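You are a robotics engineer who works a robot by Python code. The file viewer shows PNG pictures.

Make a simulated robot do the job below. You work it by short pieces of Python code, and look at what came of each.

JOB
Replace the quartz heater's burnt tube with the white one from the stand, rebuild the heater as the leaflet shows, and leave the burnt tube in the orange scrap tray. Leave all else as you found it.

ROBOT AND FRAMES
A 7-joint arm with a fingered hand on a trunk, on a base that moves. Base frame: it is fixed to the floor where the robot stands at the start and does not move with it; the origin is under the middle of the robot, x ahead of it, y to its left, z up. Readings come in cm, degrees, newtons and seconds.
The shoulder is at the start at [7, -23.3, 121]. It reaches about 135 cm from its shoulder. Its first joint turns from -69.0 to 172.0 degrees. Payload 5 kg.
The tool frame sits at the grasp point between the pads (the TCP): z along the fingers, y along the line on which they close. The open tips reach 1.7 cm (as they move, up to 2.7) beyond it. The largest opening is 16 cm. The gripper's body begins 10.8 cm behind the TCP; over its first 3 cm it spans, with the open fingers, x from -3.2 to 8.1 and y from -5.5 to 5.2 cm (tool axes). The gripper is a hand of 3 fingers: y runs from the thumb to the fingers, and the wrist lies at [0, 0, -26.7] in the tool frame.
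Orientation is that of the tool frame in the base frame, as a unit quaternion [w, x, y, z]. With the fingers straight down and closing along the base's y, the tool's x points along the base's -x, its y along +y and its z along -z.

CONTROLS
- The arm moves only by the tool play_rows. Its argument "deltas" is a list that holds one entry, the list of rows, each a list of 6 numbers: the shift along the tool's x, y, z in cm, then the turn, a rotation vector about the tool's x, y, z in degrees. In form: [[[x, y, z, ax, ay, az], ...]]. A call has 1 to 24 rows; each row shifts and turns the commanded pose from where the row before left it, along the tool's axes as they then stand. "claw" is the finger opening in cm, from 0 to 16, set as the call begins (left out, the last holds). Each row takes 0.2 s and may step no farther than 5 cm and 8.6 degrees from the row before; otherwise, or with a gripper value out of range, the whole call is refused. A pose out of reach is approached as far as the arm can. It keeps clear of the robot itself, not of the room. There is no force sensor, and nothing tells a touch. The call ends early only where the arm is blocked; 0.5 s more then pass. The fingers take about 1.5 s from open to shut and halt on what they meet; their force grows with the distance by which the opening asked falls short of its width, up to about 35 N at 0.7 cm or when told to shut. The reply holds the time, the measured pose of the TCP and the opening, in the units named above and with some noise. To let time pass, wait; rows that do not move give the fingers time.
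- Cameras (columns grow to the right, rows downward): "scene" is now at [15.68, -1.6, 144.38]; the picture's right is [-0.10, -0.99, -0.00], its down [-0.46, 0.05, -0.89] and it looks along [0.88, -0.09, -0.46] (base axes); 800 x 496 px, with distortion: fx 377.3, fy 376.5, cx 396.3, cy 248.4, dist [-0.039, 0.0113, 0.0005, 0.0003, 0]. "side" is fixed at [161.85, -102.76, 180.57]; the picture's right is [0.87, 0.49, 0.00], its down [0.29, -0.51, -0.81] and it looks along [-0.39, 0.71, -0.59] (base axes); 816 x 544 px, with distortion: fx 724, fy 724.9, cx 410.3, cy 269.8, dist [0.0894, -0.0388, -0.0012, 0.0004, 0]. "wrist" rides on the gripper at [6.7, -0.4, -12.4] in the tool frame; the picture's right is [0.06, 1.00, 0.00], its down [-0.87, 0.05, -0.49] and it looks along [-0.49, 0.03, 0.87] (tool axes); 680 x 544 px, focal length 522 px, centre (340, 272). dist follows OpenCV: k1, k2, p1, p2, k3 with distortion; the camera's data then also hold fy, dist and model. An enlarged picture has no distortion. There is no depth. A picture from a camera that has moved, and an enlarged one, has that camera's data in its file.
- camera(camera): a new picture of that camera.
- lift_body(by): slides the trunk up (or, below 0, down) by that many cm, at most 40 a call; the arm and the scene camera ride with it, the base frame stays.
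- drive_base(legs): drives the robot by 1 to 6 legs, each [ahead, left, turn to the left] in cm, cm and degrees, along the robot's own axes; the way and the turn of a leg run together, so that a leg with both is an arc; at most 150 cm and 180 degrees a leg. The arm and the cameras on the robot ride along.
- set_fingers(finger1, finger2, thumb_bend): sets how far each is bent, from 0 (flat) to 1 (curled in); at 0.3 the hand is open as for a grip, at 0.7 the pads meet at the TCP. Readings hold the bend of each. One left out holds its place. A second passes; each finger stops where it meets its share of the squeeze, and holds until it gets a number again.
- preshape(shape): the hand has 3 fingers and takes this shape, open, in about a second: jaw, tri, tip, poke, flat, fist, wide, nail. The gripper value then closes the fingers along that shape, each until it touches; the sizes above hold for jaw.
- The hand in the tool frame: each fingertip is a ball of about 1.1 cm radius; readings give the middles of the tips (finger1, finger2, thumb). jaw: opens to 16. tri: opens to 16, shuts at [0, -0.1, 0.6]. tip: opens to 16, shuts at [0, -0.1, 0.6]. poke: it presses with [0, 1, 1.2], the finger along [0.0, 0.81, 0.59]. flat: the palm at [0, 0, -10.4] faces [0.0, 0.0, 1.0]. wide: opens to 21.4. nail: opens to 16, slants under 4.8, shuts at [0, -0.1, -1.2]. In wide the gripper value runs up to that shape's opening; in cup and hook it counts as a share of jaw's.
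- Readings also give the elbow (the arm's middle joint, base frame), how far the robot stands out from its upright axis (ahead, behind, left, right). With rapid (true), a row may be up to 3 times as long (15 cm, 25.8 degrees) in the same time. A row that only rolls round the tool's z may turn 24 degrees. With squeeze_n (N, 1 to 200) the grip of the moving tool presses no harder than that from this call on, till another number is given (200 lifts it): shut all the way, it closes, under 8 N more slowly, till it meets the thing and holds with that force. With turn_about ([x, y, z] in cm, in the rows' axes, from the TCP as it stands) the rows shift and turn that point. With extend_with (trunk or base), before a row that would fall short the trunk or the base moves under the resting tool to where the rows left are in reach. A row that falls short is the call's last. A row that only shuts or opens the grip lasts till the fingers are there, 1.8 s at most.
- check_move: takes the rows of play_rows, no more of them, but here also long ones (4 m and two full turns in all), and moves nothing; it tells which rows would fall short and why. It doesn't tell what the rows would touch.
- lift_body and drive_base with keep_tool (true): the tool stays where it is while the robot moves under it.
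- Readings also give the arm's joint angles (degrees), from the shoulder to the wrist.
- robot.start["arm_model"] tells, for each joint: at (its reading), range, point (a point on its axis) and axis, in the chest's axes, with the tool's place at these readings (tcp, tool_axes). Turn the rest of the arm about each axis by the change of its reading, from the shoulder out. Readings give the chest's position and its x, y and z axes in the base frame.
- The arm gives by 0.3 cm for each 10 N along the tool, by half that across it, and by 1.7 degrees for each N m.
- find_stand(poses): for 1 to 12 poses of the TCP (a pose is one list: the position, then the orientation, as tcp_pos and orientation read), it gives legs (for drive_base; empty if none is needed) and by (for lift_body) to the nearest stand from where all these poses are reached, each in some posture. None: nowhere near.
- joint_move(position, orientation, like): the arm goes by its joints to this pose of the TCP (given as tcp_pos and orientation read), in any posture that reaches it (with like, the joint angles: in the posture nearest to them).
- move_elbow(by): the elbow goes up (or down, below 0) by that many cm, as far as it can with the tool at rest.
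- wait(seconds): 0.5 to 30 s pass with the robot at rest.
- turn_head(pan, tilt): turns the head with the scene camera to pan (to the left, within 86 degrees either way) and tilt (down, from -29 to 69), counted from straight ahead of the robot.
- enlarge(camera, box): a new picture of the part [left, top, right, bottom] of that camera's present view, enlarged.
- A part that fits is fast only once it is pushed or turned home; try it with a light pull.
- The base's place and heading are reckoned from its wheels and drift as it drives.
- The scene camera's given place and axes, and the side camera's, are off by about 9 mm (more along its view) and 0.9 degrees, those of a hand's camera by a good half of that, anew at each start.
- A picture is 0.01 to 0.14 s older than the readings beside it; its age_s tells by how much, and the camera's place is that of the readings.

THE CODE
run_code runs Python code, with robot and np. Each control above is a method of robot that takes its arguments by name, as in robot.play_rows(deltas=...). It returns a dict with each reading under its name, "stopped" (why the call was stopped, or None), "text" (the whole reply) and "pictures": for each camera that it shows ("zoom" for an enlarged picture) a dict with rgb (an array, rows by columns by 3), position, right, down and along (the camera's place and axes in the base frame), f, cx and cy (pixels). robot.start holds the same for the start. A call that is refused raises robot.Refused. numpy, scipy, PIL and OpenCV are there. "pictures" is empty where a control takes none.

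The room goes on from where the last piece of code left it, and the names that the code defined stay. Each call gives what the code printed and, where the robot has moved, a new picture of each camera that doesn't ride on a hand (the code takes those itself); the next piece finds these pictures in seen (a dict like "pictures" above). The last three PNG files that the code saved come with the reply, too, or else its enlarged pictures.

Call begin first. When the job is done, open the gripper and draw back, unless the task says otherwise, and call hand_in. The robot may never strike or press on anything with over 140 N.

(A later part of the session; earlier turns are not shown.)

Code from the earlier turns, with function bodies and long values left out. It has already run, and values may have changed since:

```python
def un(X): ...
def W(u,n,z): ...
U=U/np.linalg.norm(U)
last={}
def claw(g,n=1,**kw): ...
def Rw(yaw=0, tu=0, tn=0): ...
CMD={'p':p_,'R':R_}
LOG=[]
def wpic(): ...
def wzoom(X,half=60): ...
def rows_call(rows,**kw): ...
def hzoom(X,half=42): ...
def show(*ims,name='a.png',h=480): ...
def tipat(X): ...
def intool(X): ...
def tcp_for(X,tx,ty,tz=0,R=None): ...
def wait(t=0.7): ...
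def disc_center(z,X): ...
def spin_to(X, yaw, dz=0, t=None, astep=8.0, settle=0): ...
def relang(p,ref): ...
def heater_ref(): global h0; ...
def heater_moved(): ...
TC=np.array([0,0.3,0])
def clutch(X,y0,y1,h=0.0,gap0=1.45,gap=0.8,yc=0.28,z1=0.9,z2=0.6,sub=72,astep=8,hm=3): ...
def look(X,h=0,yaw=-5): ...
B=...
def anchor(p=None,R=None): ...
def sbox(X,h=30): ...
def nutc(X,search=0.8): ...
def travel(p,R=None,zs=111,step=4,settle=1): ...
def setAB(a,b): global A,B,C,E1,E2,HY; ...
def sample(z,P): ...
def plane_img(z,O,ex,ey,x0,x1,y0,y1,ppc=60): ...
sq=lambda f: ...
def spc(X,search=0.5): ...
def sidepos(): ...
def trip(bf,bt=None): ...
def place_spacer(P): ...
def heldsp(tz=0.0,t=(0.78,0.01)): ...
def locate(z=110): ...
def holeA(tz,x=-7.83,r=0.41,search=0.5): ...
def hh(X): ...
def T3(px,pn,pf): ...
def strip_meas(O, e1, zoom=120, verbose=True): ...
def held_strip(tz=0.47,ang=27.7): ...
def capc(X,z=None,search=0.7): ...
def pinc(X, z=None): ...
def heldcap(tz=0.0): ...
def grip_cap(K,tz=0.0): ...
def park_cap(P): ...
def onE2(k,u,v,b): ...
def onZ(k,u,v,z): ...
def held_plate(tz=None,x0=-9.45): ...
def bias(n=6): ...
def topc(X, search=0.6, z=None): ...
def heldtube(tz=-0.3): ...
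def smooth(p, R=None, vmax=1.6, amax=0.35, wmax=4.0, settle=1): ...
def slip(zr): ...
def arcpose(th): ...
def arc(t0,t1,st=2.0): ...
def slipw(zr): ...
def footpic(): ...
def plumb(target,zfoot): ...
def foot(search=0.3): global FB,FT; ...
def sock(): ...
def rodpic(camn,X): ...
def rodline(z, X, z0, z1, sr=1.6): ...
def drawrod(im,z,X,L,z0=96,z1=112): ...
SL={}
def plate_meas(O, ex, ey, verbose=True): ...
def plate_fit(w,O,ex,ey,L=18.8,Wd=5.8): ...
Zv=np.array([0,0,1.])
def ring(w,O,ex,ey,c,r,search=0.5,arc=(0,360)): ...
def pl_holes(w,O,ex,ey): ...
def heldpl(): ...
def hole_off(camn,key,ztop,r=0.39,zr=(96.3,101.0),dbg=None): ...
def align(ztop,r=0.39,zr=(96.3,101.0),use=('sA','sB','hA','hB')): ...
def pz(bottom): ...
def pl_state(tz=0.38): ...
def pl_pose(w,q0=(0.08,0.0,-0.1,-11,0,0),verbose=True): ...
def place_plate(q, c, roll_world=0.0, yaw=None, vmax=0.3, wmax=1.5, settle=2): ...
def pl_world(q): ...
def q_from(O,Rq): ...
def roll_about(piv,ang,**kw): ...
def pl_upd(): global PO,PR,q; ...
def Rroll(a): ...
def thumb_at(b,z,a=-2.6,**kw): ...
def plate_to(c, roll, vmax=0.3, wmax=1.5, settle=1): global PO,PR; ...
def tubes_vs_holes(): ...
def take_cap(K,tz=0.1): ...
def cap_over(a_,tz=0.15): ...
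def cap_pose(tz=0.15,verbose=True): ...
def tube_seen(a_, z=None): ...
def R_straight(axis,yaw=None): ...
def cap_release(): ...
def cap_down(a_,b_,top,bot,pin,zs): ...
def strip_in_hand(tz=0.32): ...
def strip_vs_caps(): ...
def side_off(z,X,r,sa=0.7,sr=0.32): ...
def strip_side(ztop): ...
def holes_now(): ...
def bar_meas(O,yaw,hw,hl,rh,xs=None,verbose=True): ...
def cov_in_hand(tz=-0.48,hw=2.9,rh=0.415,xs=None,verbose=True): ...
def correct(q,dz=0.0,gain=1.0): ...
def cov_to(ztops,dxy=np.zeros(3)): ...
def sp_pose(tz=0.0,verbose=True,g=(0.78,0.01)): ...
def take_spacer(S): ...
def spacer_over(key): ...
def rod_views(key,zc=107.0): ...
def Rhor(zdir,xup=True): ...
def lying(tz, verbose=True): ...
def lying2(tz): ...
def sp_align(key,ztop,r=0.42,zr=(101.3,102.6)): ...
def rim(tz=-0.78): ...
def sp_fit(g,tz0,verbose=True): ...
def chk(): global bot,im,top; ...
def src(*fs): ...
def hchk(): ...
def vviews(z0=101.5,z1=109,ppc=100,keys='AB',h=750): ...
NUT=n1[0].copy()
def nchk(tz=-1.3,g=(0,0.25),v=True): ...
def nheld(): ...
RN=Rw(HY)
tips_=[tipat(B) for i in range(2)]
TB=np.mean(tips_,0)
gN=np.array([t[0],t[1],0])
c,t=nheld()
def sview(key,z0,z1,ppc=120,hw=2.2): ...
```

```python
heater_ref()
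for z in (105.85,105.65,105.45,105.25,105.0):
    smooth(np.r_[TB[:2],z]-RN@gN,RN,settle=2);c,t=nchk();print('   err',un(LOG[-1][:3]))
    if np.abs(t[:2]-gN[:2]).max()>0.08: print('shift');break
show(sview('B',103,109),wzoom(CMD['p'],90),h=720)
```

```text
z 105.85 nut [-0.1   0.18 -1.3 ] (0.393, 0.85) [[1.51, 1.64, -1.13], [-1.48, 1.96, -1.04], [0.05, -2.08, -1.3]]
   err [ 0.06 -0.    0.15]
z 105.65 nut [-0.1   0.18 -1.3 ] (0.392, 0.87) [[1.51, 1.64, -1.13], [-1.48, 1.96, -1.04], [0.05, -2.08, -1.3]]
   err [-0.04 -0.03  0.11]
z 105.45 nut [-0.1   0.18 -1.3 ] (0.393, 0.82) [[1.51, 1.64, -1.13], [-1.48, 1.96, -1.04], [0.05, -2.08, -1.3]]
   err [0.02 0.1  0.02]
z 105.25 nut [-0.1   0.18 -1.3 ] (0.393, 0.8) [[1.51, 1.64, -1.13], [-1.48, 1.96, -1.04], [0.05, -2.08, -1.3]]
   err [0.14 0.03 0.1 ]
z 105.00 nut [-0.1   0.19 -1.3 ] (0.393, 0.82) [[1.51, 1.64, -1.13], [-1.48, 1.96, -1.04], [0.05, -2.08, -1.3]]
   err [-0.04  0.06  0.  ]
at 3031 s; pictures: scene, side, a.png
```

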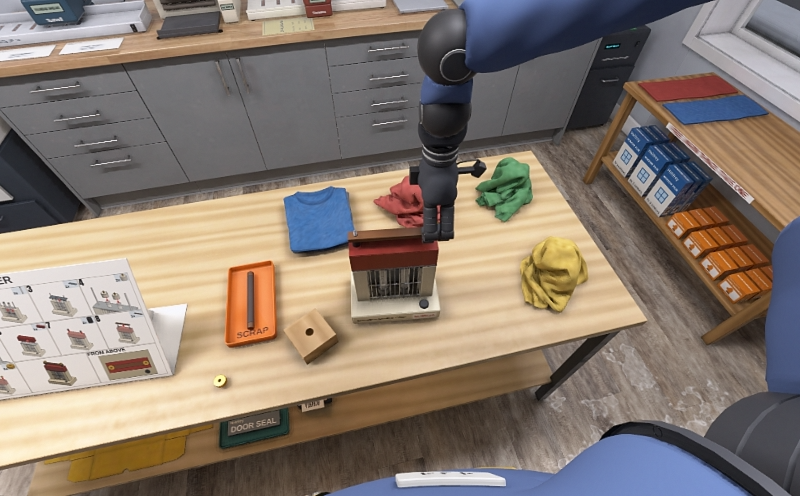

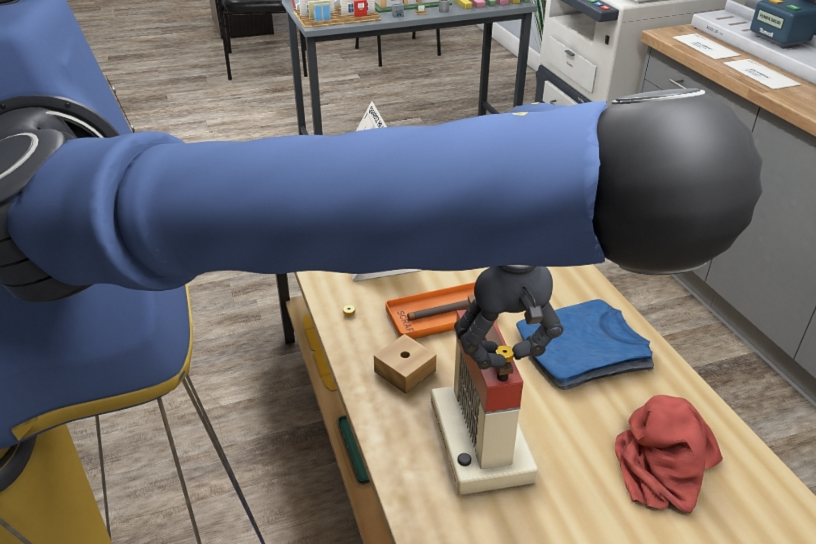

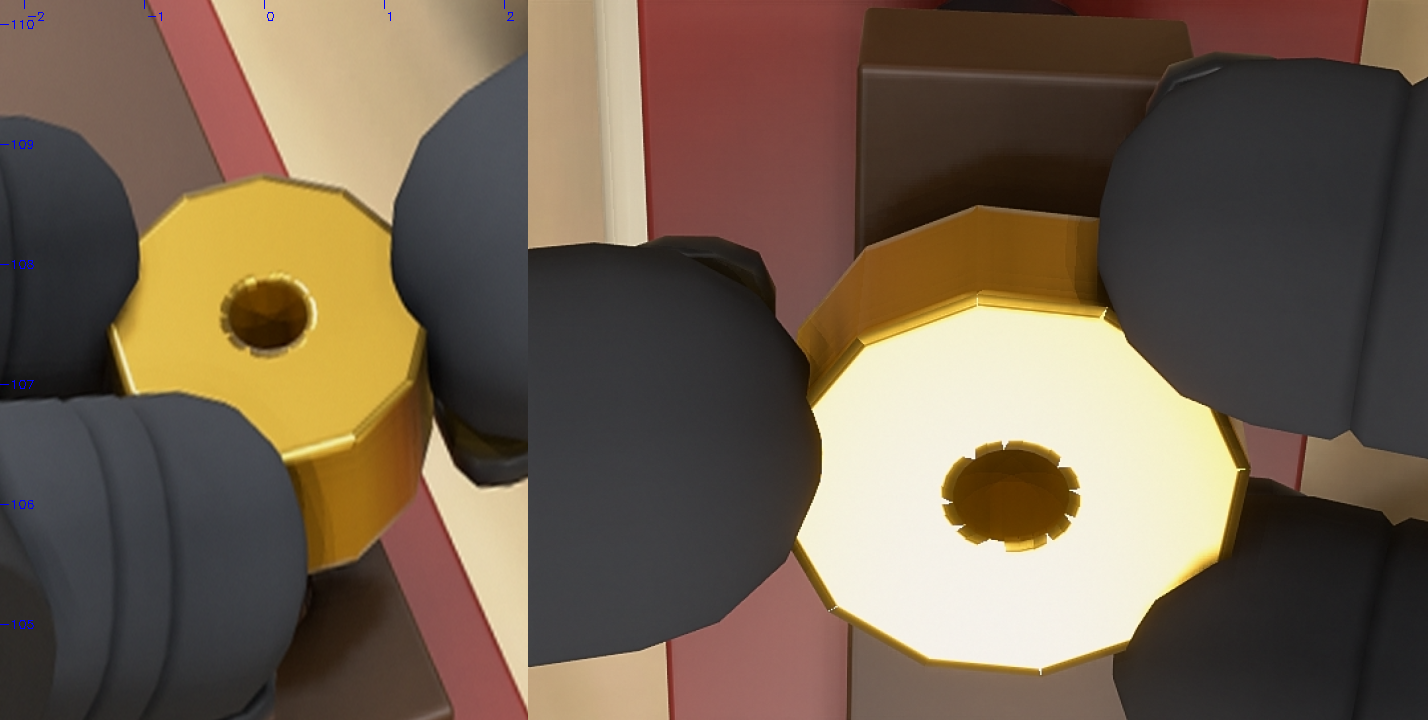

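```python
for z in (104.8,104.62,104.48):
    smooth(np.r_[TB[:2],z]-RN@gN,RN,settle=2);c,t=nchk();print('   err',un(LOG[-1][:3]))
    if np.abs(t[:2]-gN[:2]).max()>0.08: print('shift');break
print(heater_moved())
show(sview('B',103,109),wzoom(CMD['p'],90),h=720)
```

```text
z 104.80 nut [-0.1   0.18 -1.3 ] (0.392, 0.82) [[1.51, 1.64, -1.13], [-1.48, 1.96, -1.04], [0.05, -2.08, -1.3]]
   err [-0.02  0.11  0.06]
z 104.62 nut [-0.09  0.2  -1.3 ] (0.395, 0.84) [[1.51, 1.64, -1.13], [-1.48, 1.96, -1.04], [0.05, -2.08, -1.3]]
   err [0.09 0.07 0.05]
z 104.48 nut [-0.11  0.19 -1.3 ] (0.396, 0.85) [[1.51, 1.64, -1.13], [-1.48, 1.96, -1.04], [0.05, -2.08, -1.3]]
   err [0.08 0.04 0.14]
0
at 3034 s; pictures: scene, side, a.png
```

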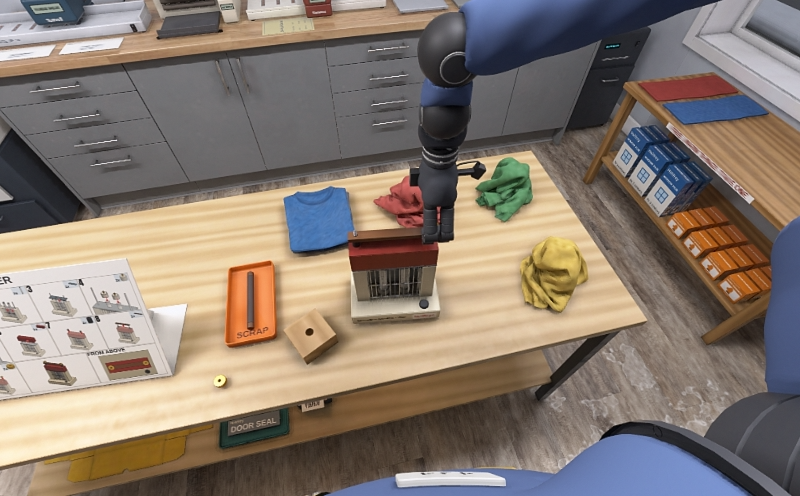

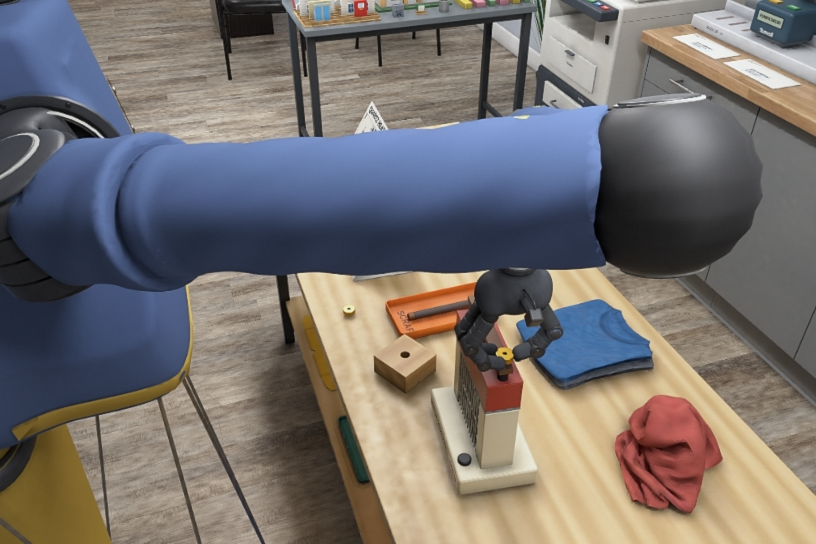

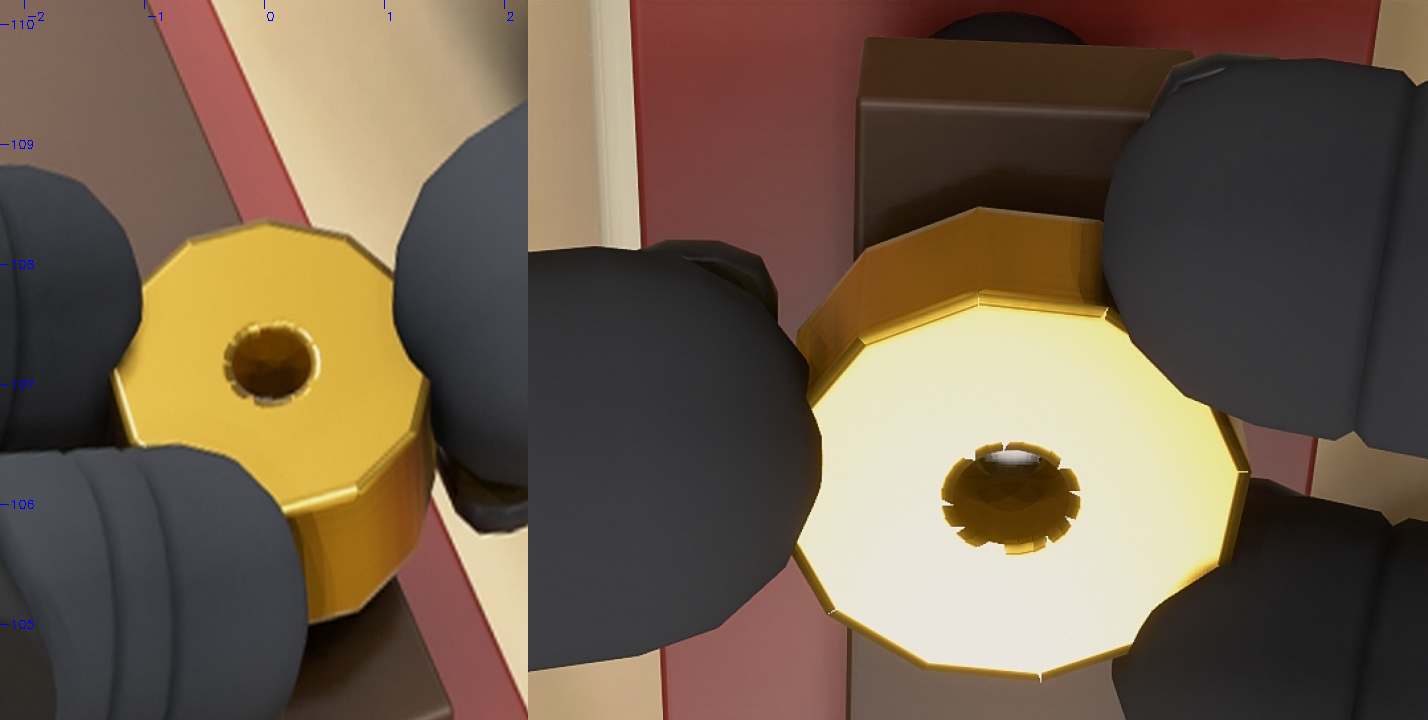

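```python
smooth(CMD['p']+0.08*Zv)
claw(3.2,2);wait(0.5)
smooth(np.r_[CMD['p'][:2],110.5])
r=robot.preshape(shape='jaw');last['r']=r
claw(4,2,squeeze_n=200)
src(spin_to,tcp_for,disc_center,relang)
print(TC)
XB=np.r_[TB[:2],105.38]
st=look(XB,0.45);print(hh(st[0]),hh(XB),st[1:4]);print(heater_moved())
show(sview('B',103,109),st[4],h=720)
```

```text
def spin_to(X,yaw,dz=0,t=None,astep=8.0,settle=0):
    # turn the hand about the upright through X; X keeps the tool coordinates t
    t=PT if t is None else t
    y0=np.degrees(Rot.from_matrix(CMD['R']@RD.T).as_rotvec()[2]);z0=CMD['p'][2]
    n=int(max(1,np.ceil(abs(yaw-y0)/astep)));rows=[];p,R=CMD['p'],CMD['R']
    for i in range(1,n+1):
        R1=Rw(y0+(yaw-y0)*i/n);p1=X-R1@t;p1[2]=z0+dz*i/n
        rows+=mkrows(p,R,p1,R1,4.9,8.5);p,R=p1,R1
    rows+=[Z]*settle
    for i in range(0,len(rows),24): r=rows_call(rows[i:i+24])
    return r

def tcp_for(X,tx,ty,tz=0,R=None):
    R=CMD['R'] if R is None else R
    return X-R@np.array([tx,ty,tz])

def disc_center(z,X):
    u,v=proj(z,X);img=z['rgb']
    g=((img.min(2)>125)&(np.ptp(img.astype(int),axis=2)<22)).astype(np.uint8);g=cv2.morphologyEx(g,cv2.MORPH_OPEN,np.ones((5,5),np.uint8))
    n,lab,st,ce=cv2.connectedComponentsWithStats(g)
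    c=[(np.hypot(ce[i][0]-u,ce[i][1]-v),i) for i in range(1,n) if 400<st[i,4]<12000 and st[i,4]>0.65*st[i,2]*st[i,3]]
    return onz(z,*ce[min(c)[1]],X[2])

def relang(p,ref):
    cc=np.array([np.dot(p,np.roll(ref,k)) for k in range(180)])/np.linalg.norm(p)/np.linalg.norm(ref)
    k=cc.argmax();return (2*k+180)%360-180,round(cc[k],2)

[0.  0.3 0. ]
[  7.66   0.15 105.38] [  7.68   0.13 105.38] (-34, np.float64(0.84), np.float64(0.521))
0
at 3045 s; pictures: scene, side, a.png
```

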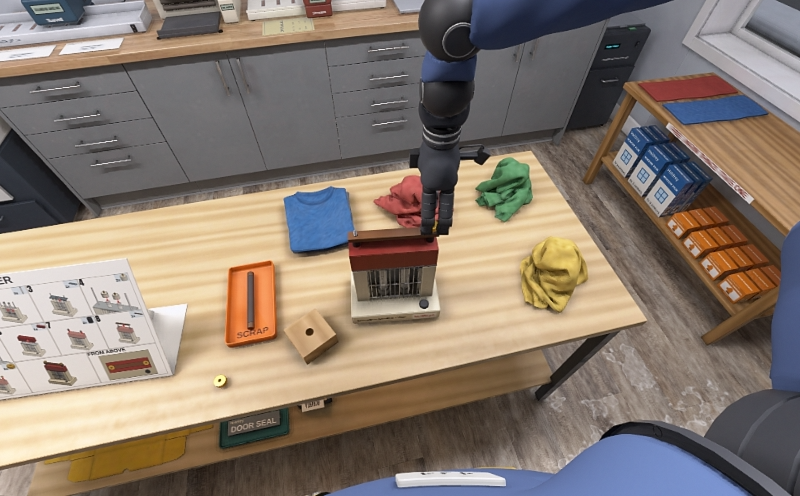

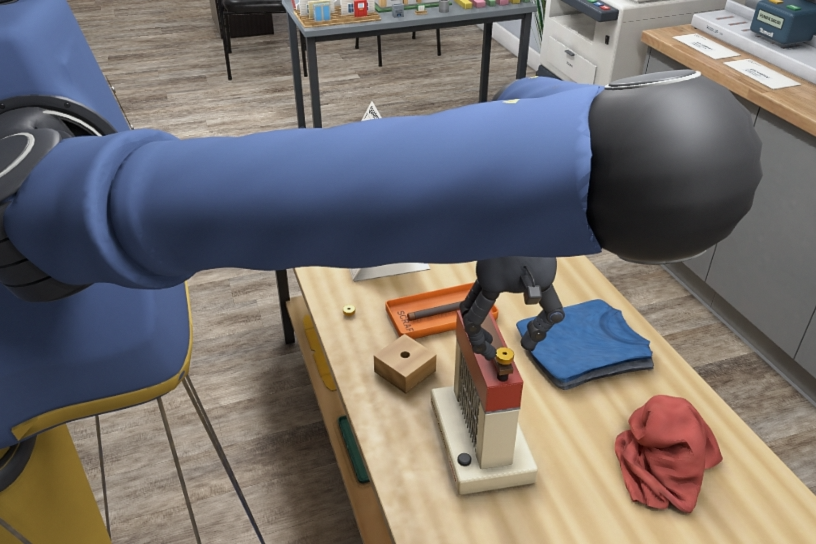

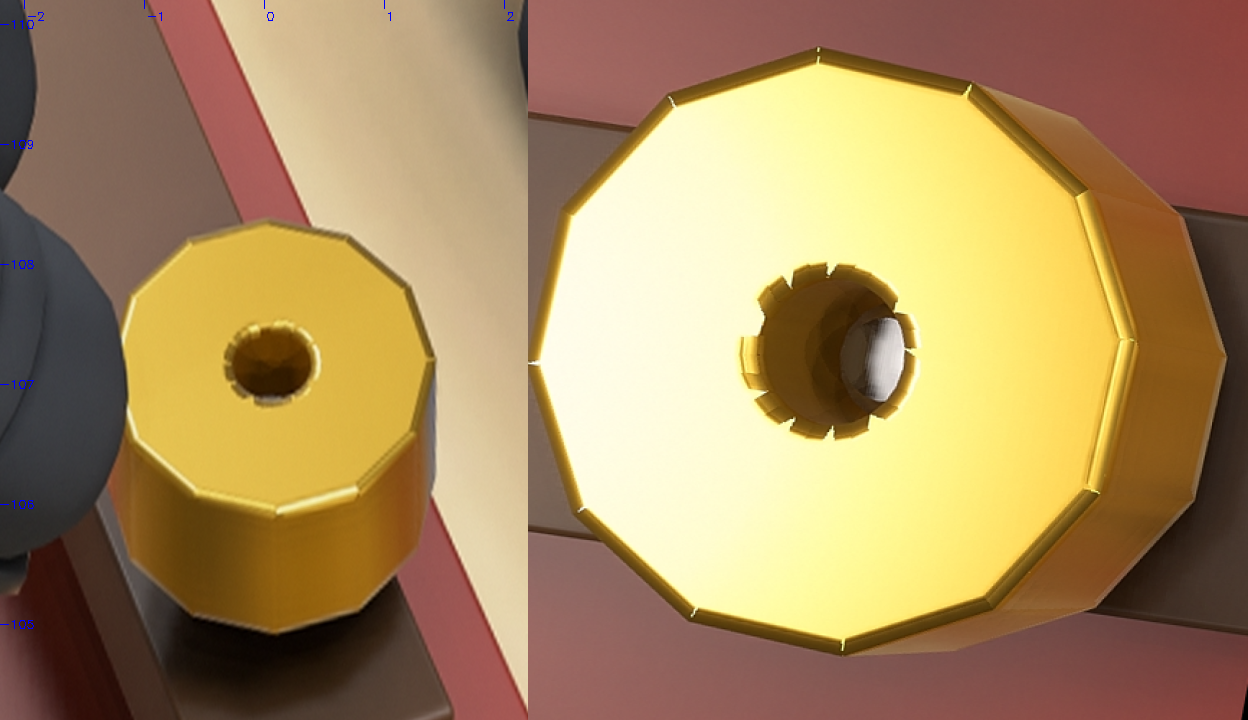

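```python
XB=np.r_[st[0][:2],105.38]
heater_ref()
ok=clutch(XB,145,-135,h=0.45);print(ok)
st=look(XB,0.4);print(hh(st[0]),st[1:4]);print(heater_moved())
show(sview('B',103,109),st[4],h=720)
```

```text
z lag, yaw lag, heater [(0.55, -0.01, 0.0), (0.49, -0.03, 0.0), (0.53, -0.07, 0.0), (0.35, -0.11, 0.0)] [[1.52, 1.85, 0.6], [-1.45, 1.68, 0.54], [-0.03, -2.0, 0.43]]
True
[  7.68   0.08 105.38] (54, np.float64(0.91), np.float64(0.43))
0
at 3072 s; pictures: scene, side, a.png
```

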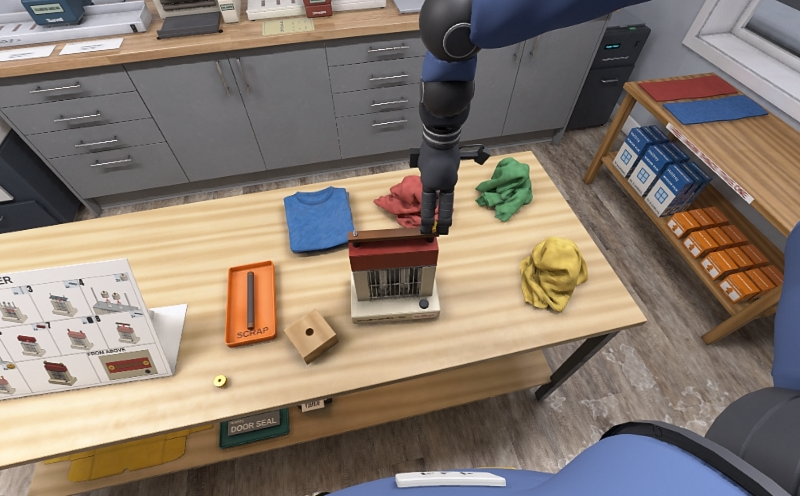

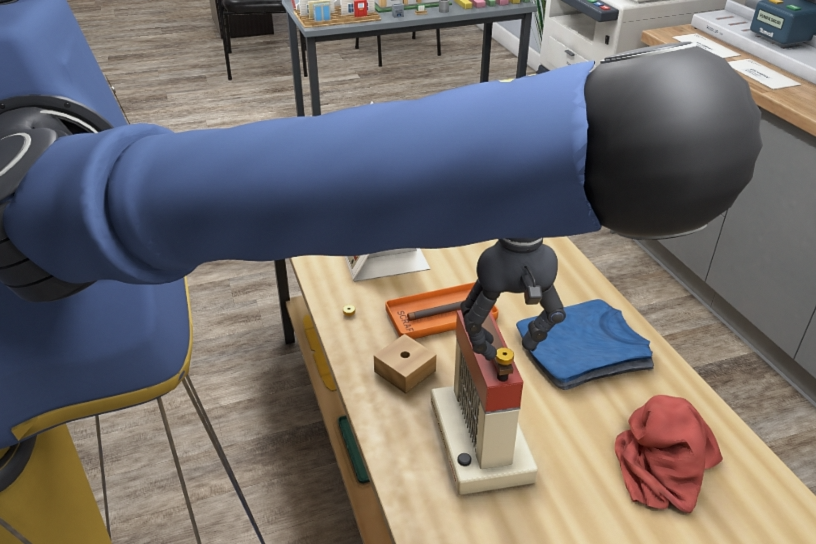

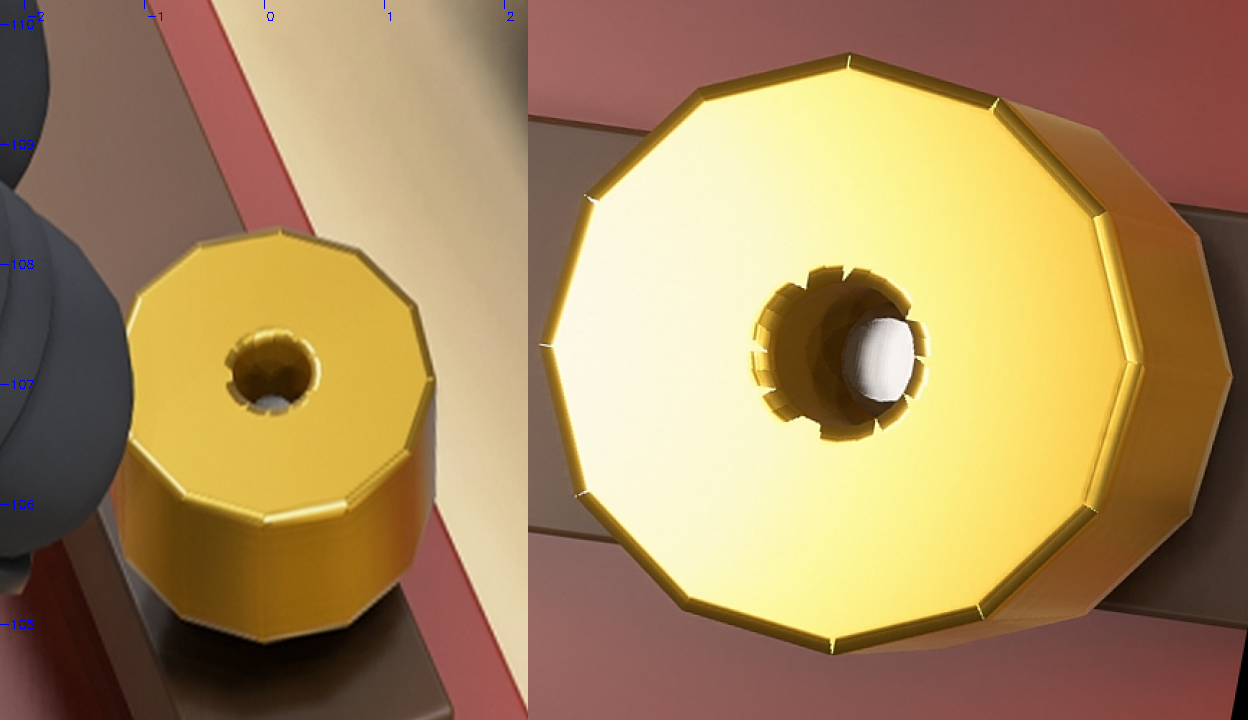

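```python
prev=st[1];hh_=0.37
for i in range(3):
    ok=clutch(XB,145,-135,h=hh_)
    hh_-=0.075
    st=look(XB,hh_);d=(st[1]-prev)%360-360;prev=st[1];print(ok,hh(st[0]),st[1:4],'turned',d,heater_moved())
    if not ok or d>-200: break
show(sview('B',103,109),st[4],h=720)
```

```text
z lag, yaw lag, heater [(0.63, -0.25, 0.0), (0.65, -0.29, 0.0), (0.65, -0.32, 0.0), (0.58, -0.34, 0.0)] [[1.54, 1.58, 0.63], [-1.54, 1.73, 0.55], [-0.02, -1.86, 0.44]]
True [  7.75   0.13 105.38] (134, np.float64(0.68), np.float64(0.334)) turned -280 0
   z lag, yaw lag, heater [(0.63, -0.48, 0.0), (0.64, -0.39, 0.0), (0.64, -0.23, 0.0), (0.57, -0.22, 0.0)] [[1.48, 1.62, 0.55], [-1.4, 1.69, 0.44], [0.06, -1.9, 0.4]]
True [  7.81  -0.   105.38] (-142, np.float64(0.74), np.float64(0.249)) turned -276 0
   z lag, yaw lag, heater [(0.76, -0.25, 0.0), (0.62, -0.54, 0.0), (0.63, -0.48, 0.0), (0.66, -0.56, 0.0)] [[1.5, 1.58, 0.58], [-1.55, 1.49, 0.56], [0.05, -1.92, 0.49]]
True [  7.79  -0.02 105.38] (-56, np.float64(0.83), np.float64(0.173)) turned -274 0
at 3151 s; pictures: scene, side, a.png
```

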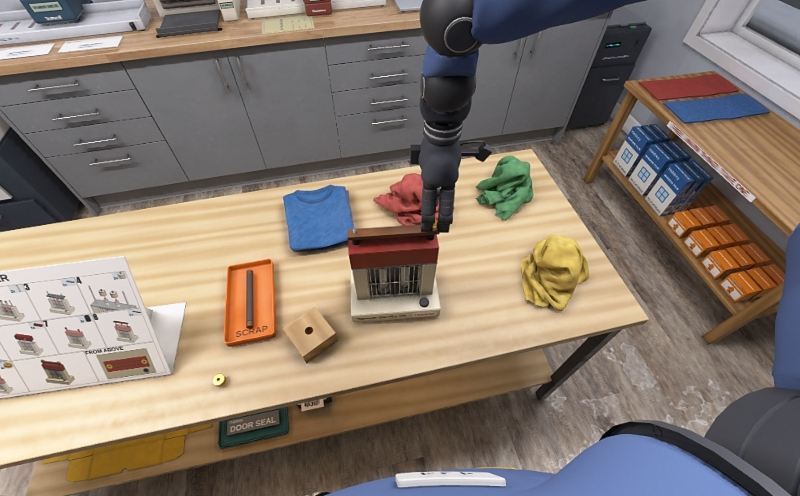

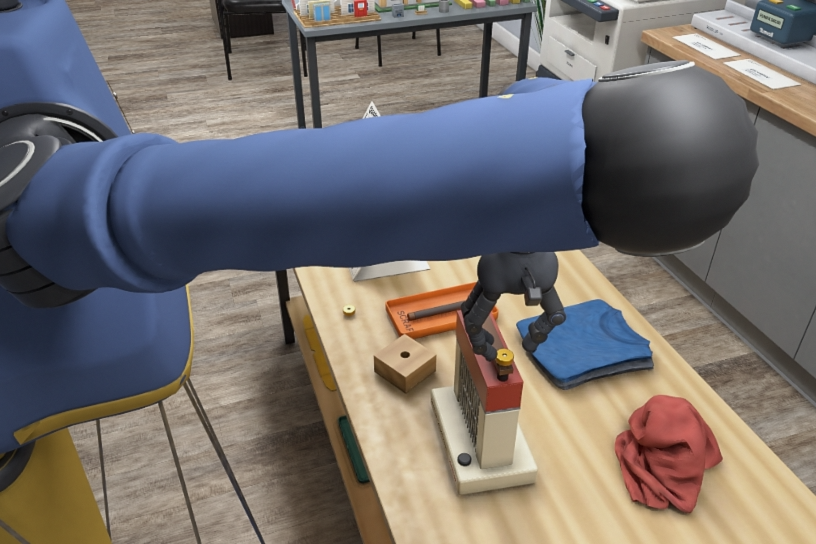

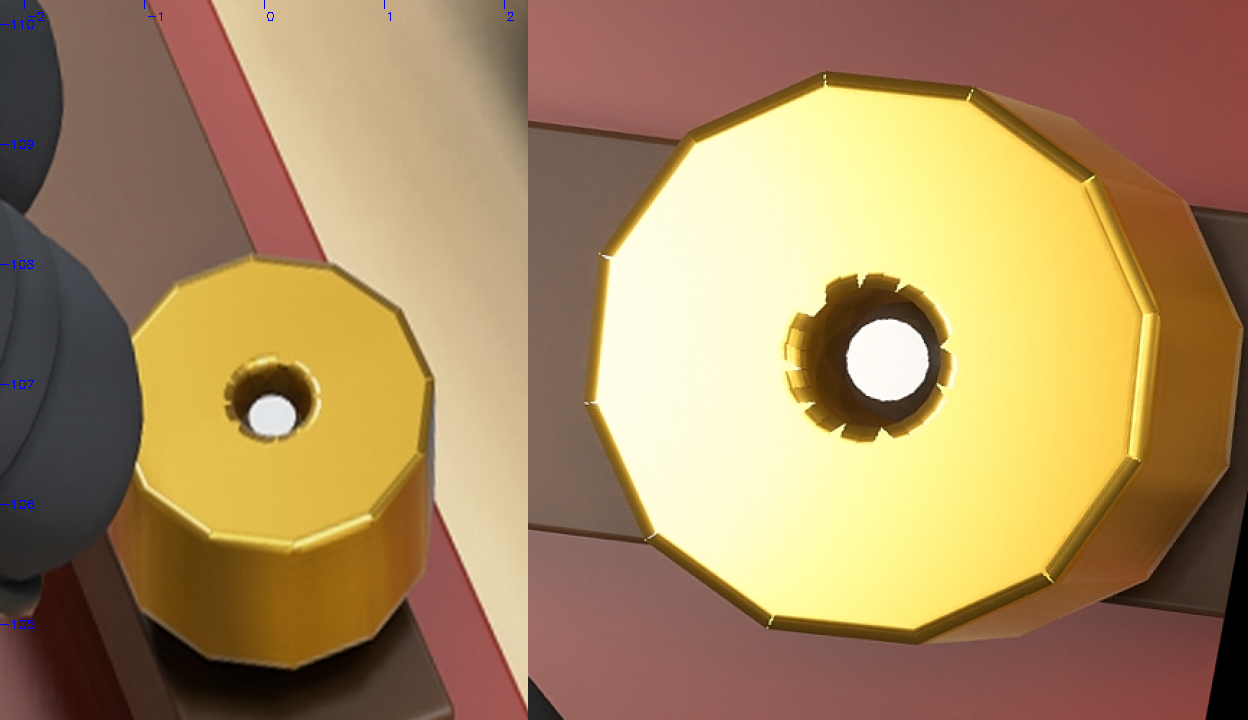

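```python
XB=np.r_[st[0][:2],105.38]
ok=clutch(XB,145,-135,h=0.2)
st=look(XB,0.1);d=(st[1]-prev)%360-360;prev=st[1];print(ok,hh(st[0]),st[1:4],'turned',d,heater_moved())
stB=st
sv=sview('B',103,109)
travel(W(67.06,60.25,86),Rw(0),zs=111,settle=3)
n2=nutc(W(67.06,60.25,78.28),1.0);print(un(n2[0]),n2[1:3])
show(sv,st[4],wpic(),h=600)
```

```text
z lag, yaw lag, heater [(0.68, -0.37, 0.0), (0.8, -0.39, 0.0), (0.75, -0.48, 0.0), (0.57, -0.56, 0.0)] [[1.54, 1.65, 0.58], [-1.55, 1.64, 0.51], [0.01, -1.53, 0.39]]
True [  7.74  -0.03 105.38] (34, np.float64(0.95), np.float64(0.1)) turned -270 0
[66.97 59.65 78.28] (0.384, 0.87)
at 3185 s; pictures: scene, side, a.png
```

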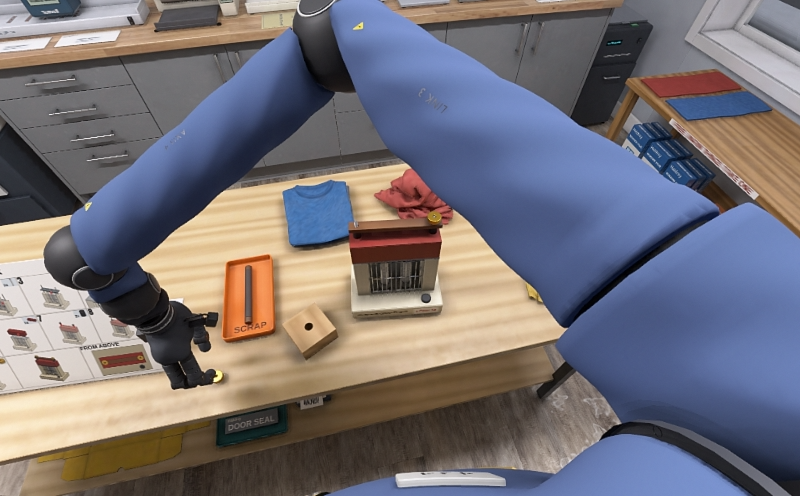

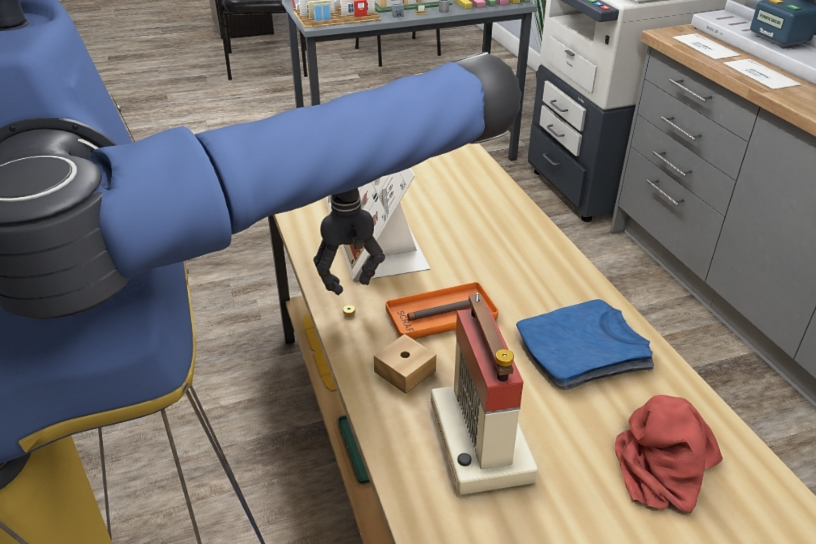

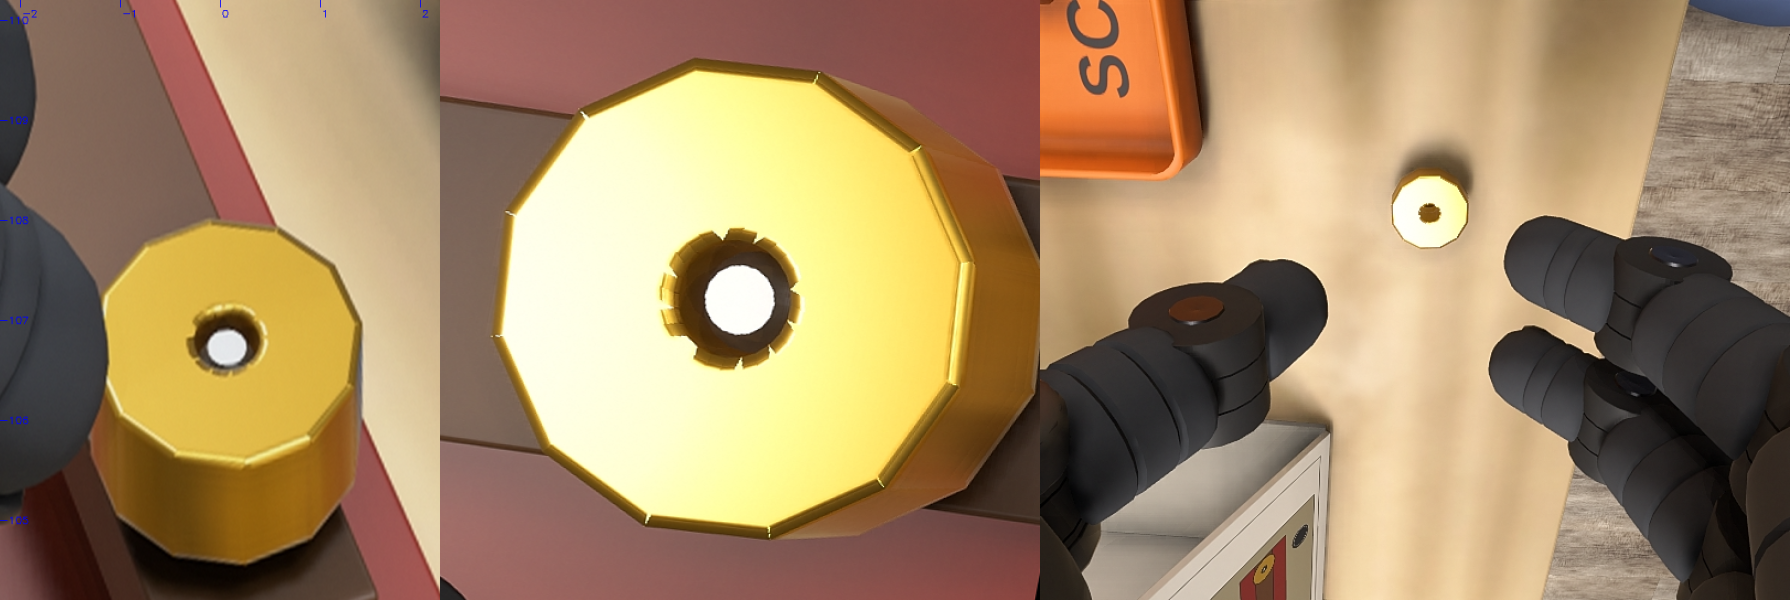

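```python
r=wait(1);print(last['r']['text']);print(un(LOG[-1][:3]),un(np.array(last['r']['tcp_pos'])-CMD['p']))
n2=nutc(W(67.0,59.8,78.28),1.0);print(un(n2[0]),n2[1:3])
show(wpic(),sbox(n2[0],50))
```

```text
time: 3185.6
tcp_pos: [90.38, 0.13, 86.46]
orientation: [0.001, 0.931, -0.366, 0.0]
finger_gap: 3.99
shape: jaw
bend: [0.6, 0.6, 0.6]
fingertips: [[1.52, 3.06, 0.62], [-1.5, 3.14, 0.59], [-0.02, -3.21, 0.47]]
joint angles: [92.2, -16.0, -115.3, 96.7, -64.2, -0.9, 21.7]
elbow: [124.52, -17.17, 141.18]
trunk travel left (down, up): [-80.0, 14.0]
robot x, y, heading: [79.9, -57.66, 46.7]
stands out: [69.2, 28.0, 38.2, 31.9]
chest position: [80.58, -57.33, 141.05]
chest axes: [[0.6843, 0.7292, -0.0044], [-0.7292, 0.6843, 0.0], [0.003, 0.0032, 1.0]]
head pan, tilt: [-12.0, 52.0]
[-0.2   0.56  0.46] [-0.2   0.56  0.46]
[66.96 59.61 78.28] (0.383, 0.89)
at 3186 s; pictures: scene, side, a.png
```

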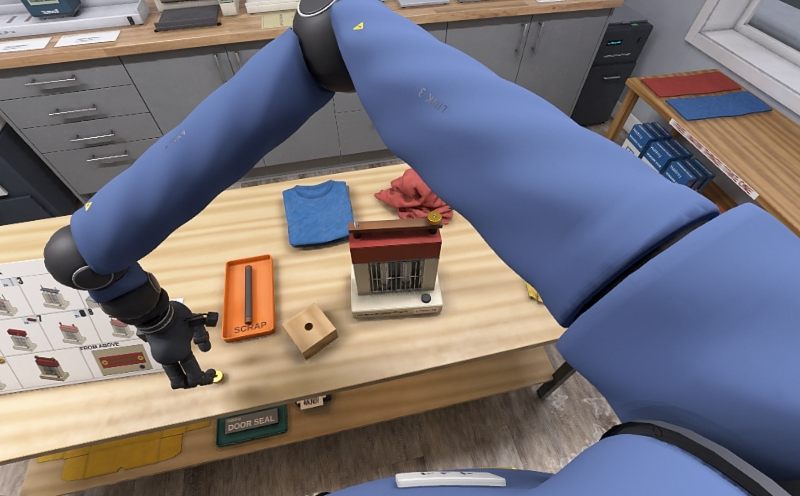

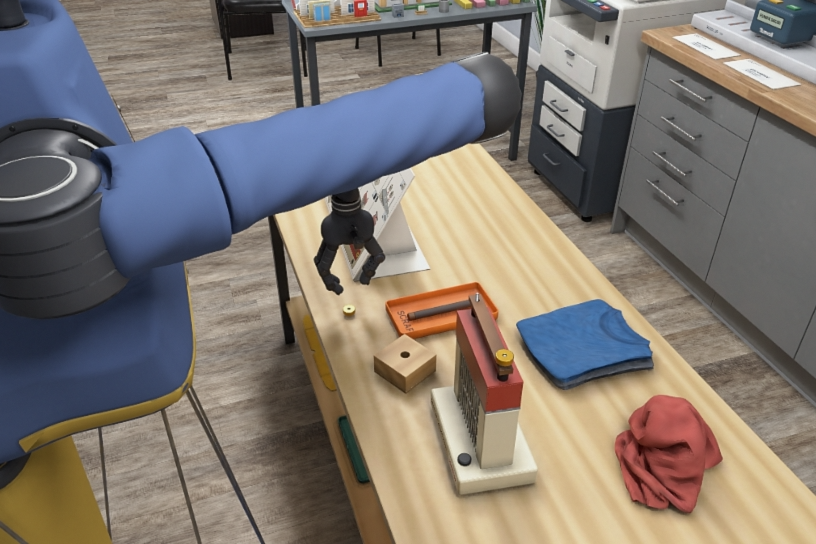

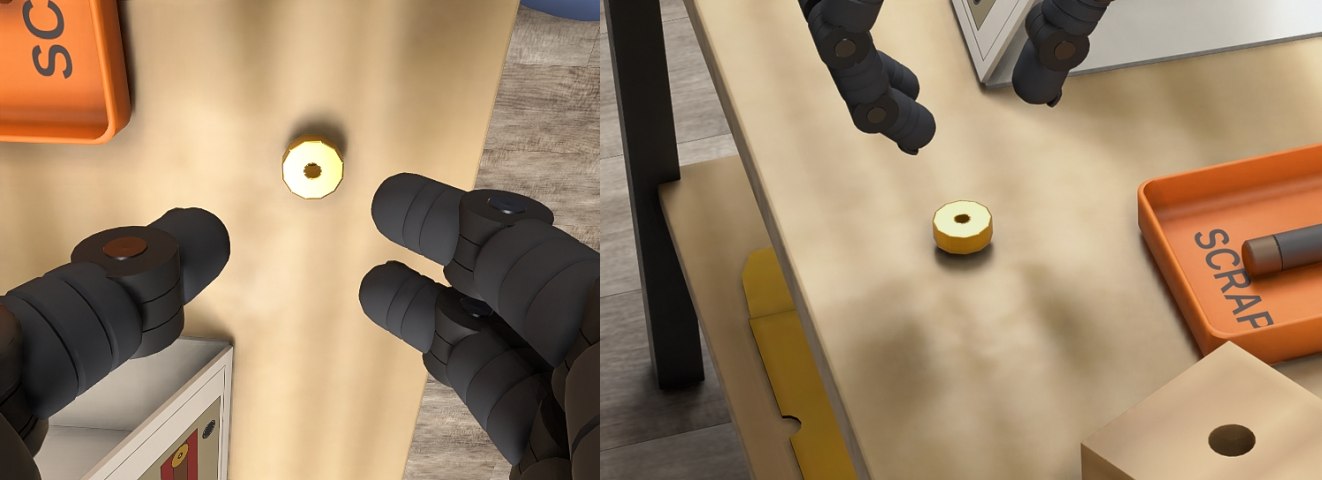

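```python
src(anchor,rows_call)
smooth(CMD['p']+2*Zv)
anchor()
smooth(W(67.06,60.4,86),Rw(0),settle=3);print(un(LOG[-1][:3]),LOG[-1][3:])
r=robot.preshape(shape='nail');last['r']=r
claw(2.9,3)
n2=nutc(W(67.0,60.1,78.28),1.0);print(un(n2[0]),n2[1:3],un(LOG[-1][:3]))
show(wpic(),n2[3])
```

```text
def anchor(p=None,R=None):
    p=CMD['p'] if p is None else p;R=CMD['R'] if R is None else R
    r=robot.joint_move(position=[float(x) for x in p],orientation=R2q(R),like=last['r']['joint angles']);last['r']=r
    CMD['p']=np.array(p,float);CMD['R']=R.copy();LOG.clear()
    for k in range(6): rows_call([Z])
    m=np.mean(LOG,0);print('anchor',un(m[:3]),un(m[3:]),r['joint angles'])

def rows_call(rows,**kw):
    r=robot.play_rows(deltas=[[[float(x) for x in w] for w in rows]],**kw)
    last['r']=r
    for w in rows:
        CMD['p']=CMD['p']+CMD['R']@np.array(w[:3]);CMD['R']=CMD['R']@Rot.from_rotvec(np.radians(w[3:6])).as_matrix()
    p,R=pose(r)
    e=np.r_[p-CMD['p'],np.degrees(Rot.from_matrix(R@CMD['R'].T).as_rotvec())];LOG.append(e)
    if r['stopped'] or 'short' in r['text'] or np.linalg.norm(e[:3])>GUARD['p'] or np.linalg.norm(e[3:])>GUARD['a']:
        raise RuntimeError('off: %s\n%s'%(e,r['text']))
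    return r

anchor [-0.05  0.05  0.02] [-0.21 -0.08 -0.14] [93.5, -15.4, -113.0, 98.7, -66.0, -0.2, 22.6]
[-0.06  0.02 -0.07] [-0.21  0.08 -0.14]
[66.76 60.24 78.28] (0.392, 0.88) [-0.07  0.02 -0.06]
at 3196 s; pictures: scene, side, a.png
```

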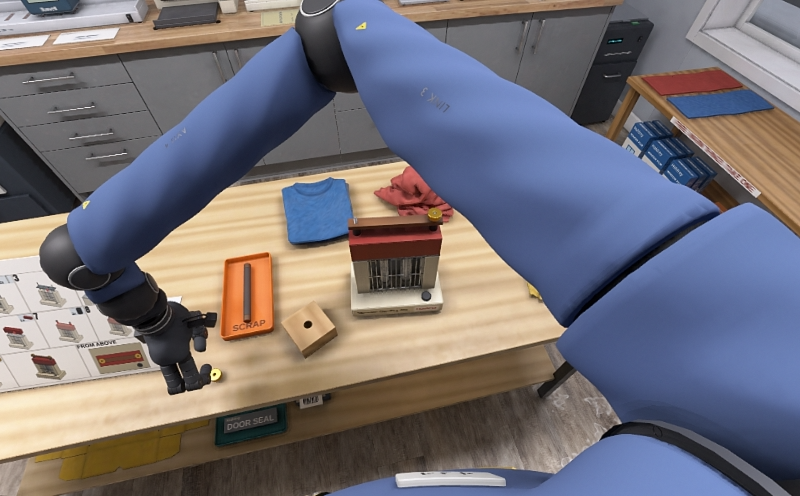

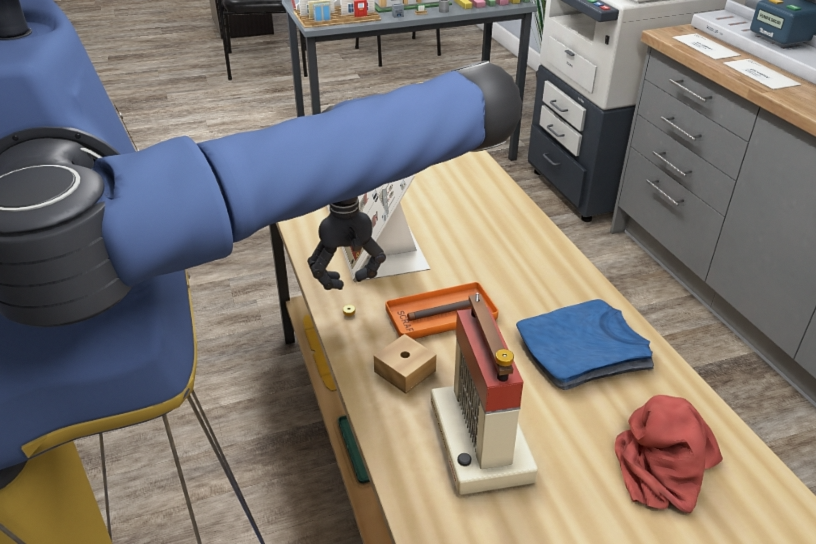

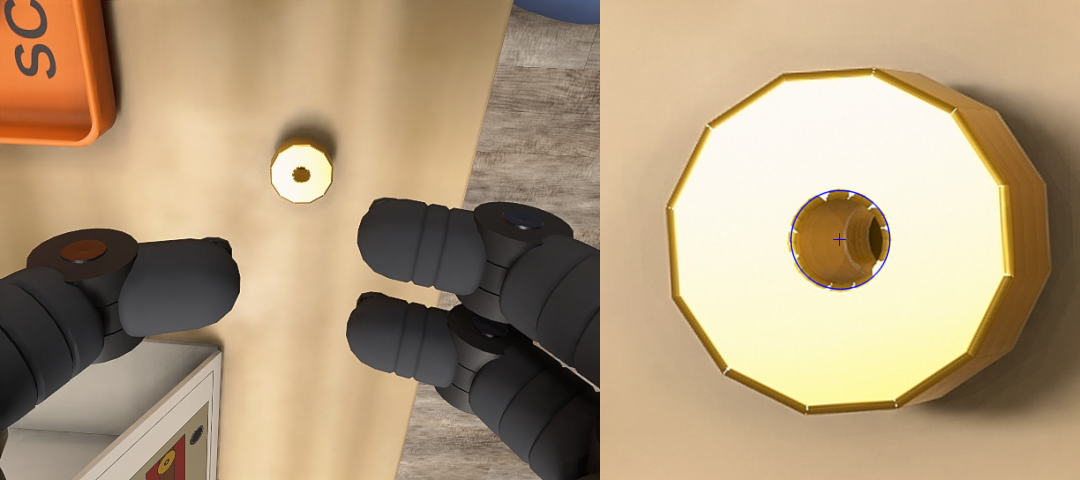

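```python
NUT=n2[0].copy();R0=Rw(0)
smooth(np.r_[NUT[:2],80.0]-0.22*R0[:,1],R0,settle=3)
n2=nutc(NUT,0.6);NUT=n2[0].copy();print(intool(NUT),n2[1:3])
smooth(np.r_[NUT[:2],78.0]-0.22*R0[:,1],R0,settle=3)
n2=nutc(NUT,0.6);NUT=n2[0].copy();print(intool(NUT),n2[1:3],un(LOG[-1][:3]))
smooth(np.r_[NUT[:2],76.97]-0.22*R0[:,1],R0,vmax=0.4,settle=2);print(un(LOG[-1][:3]))
c,t=nchk()
show(wpic(),sbox(NUT,25),c[3])
```

```text
[0.01 0.18 1.72] (0.398, 0.86)
[-0.05  0.27 -0.28] (0.4, 0.84) [-0.06 -0.08  0.01]
[-0.   -0.06  0.04]
z 76.97 nut [ 0.04  0.22 -1.3 ] (0.4, 0.88) [[1.56, 2.55, -1.11], [-1.48, 2.56, -1.2], [-0.04, -2.69, -1.26]]
at 3202 s; pictures: scene, side, a.png
```

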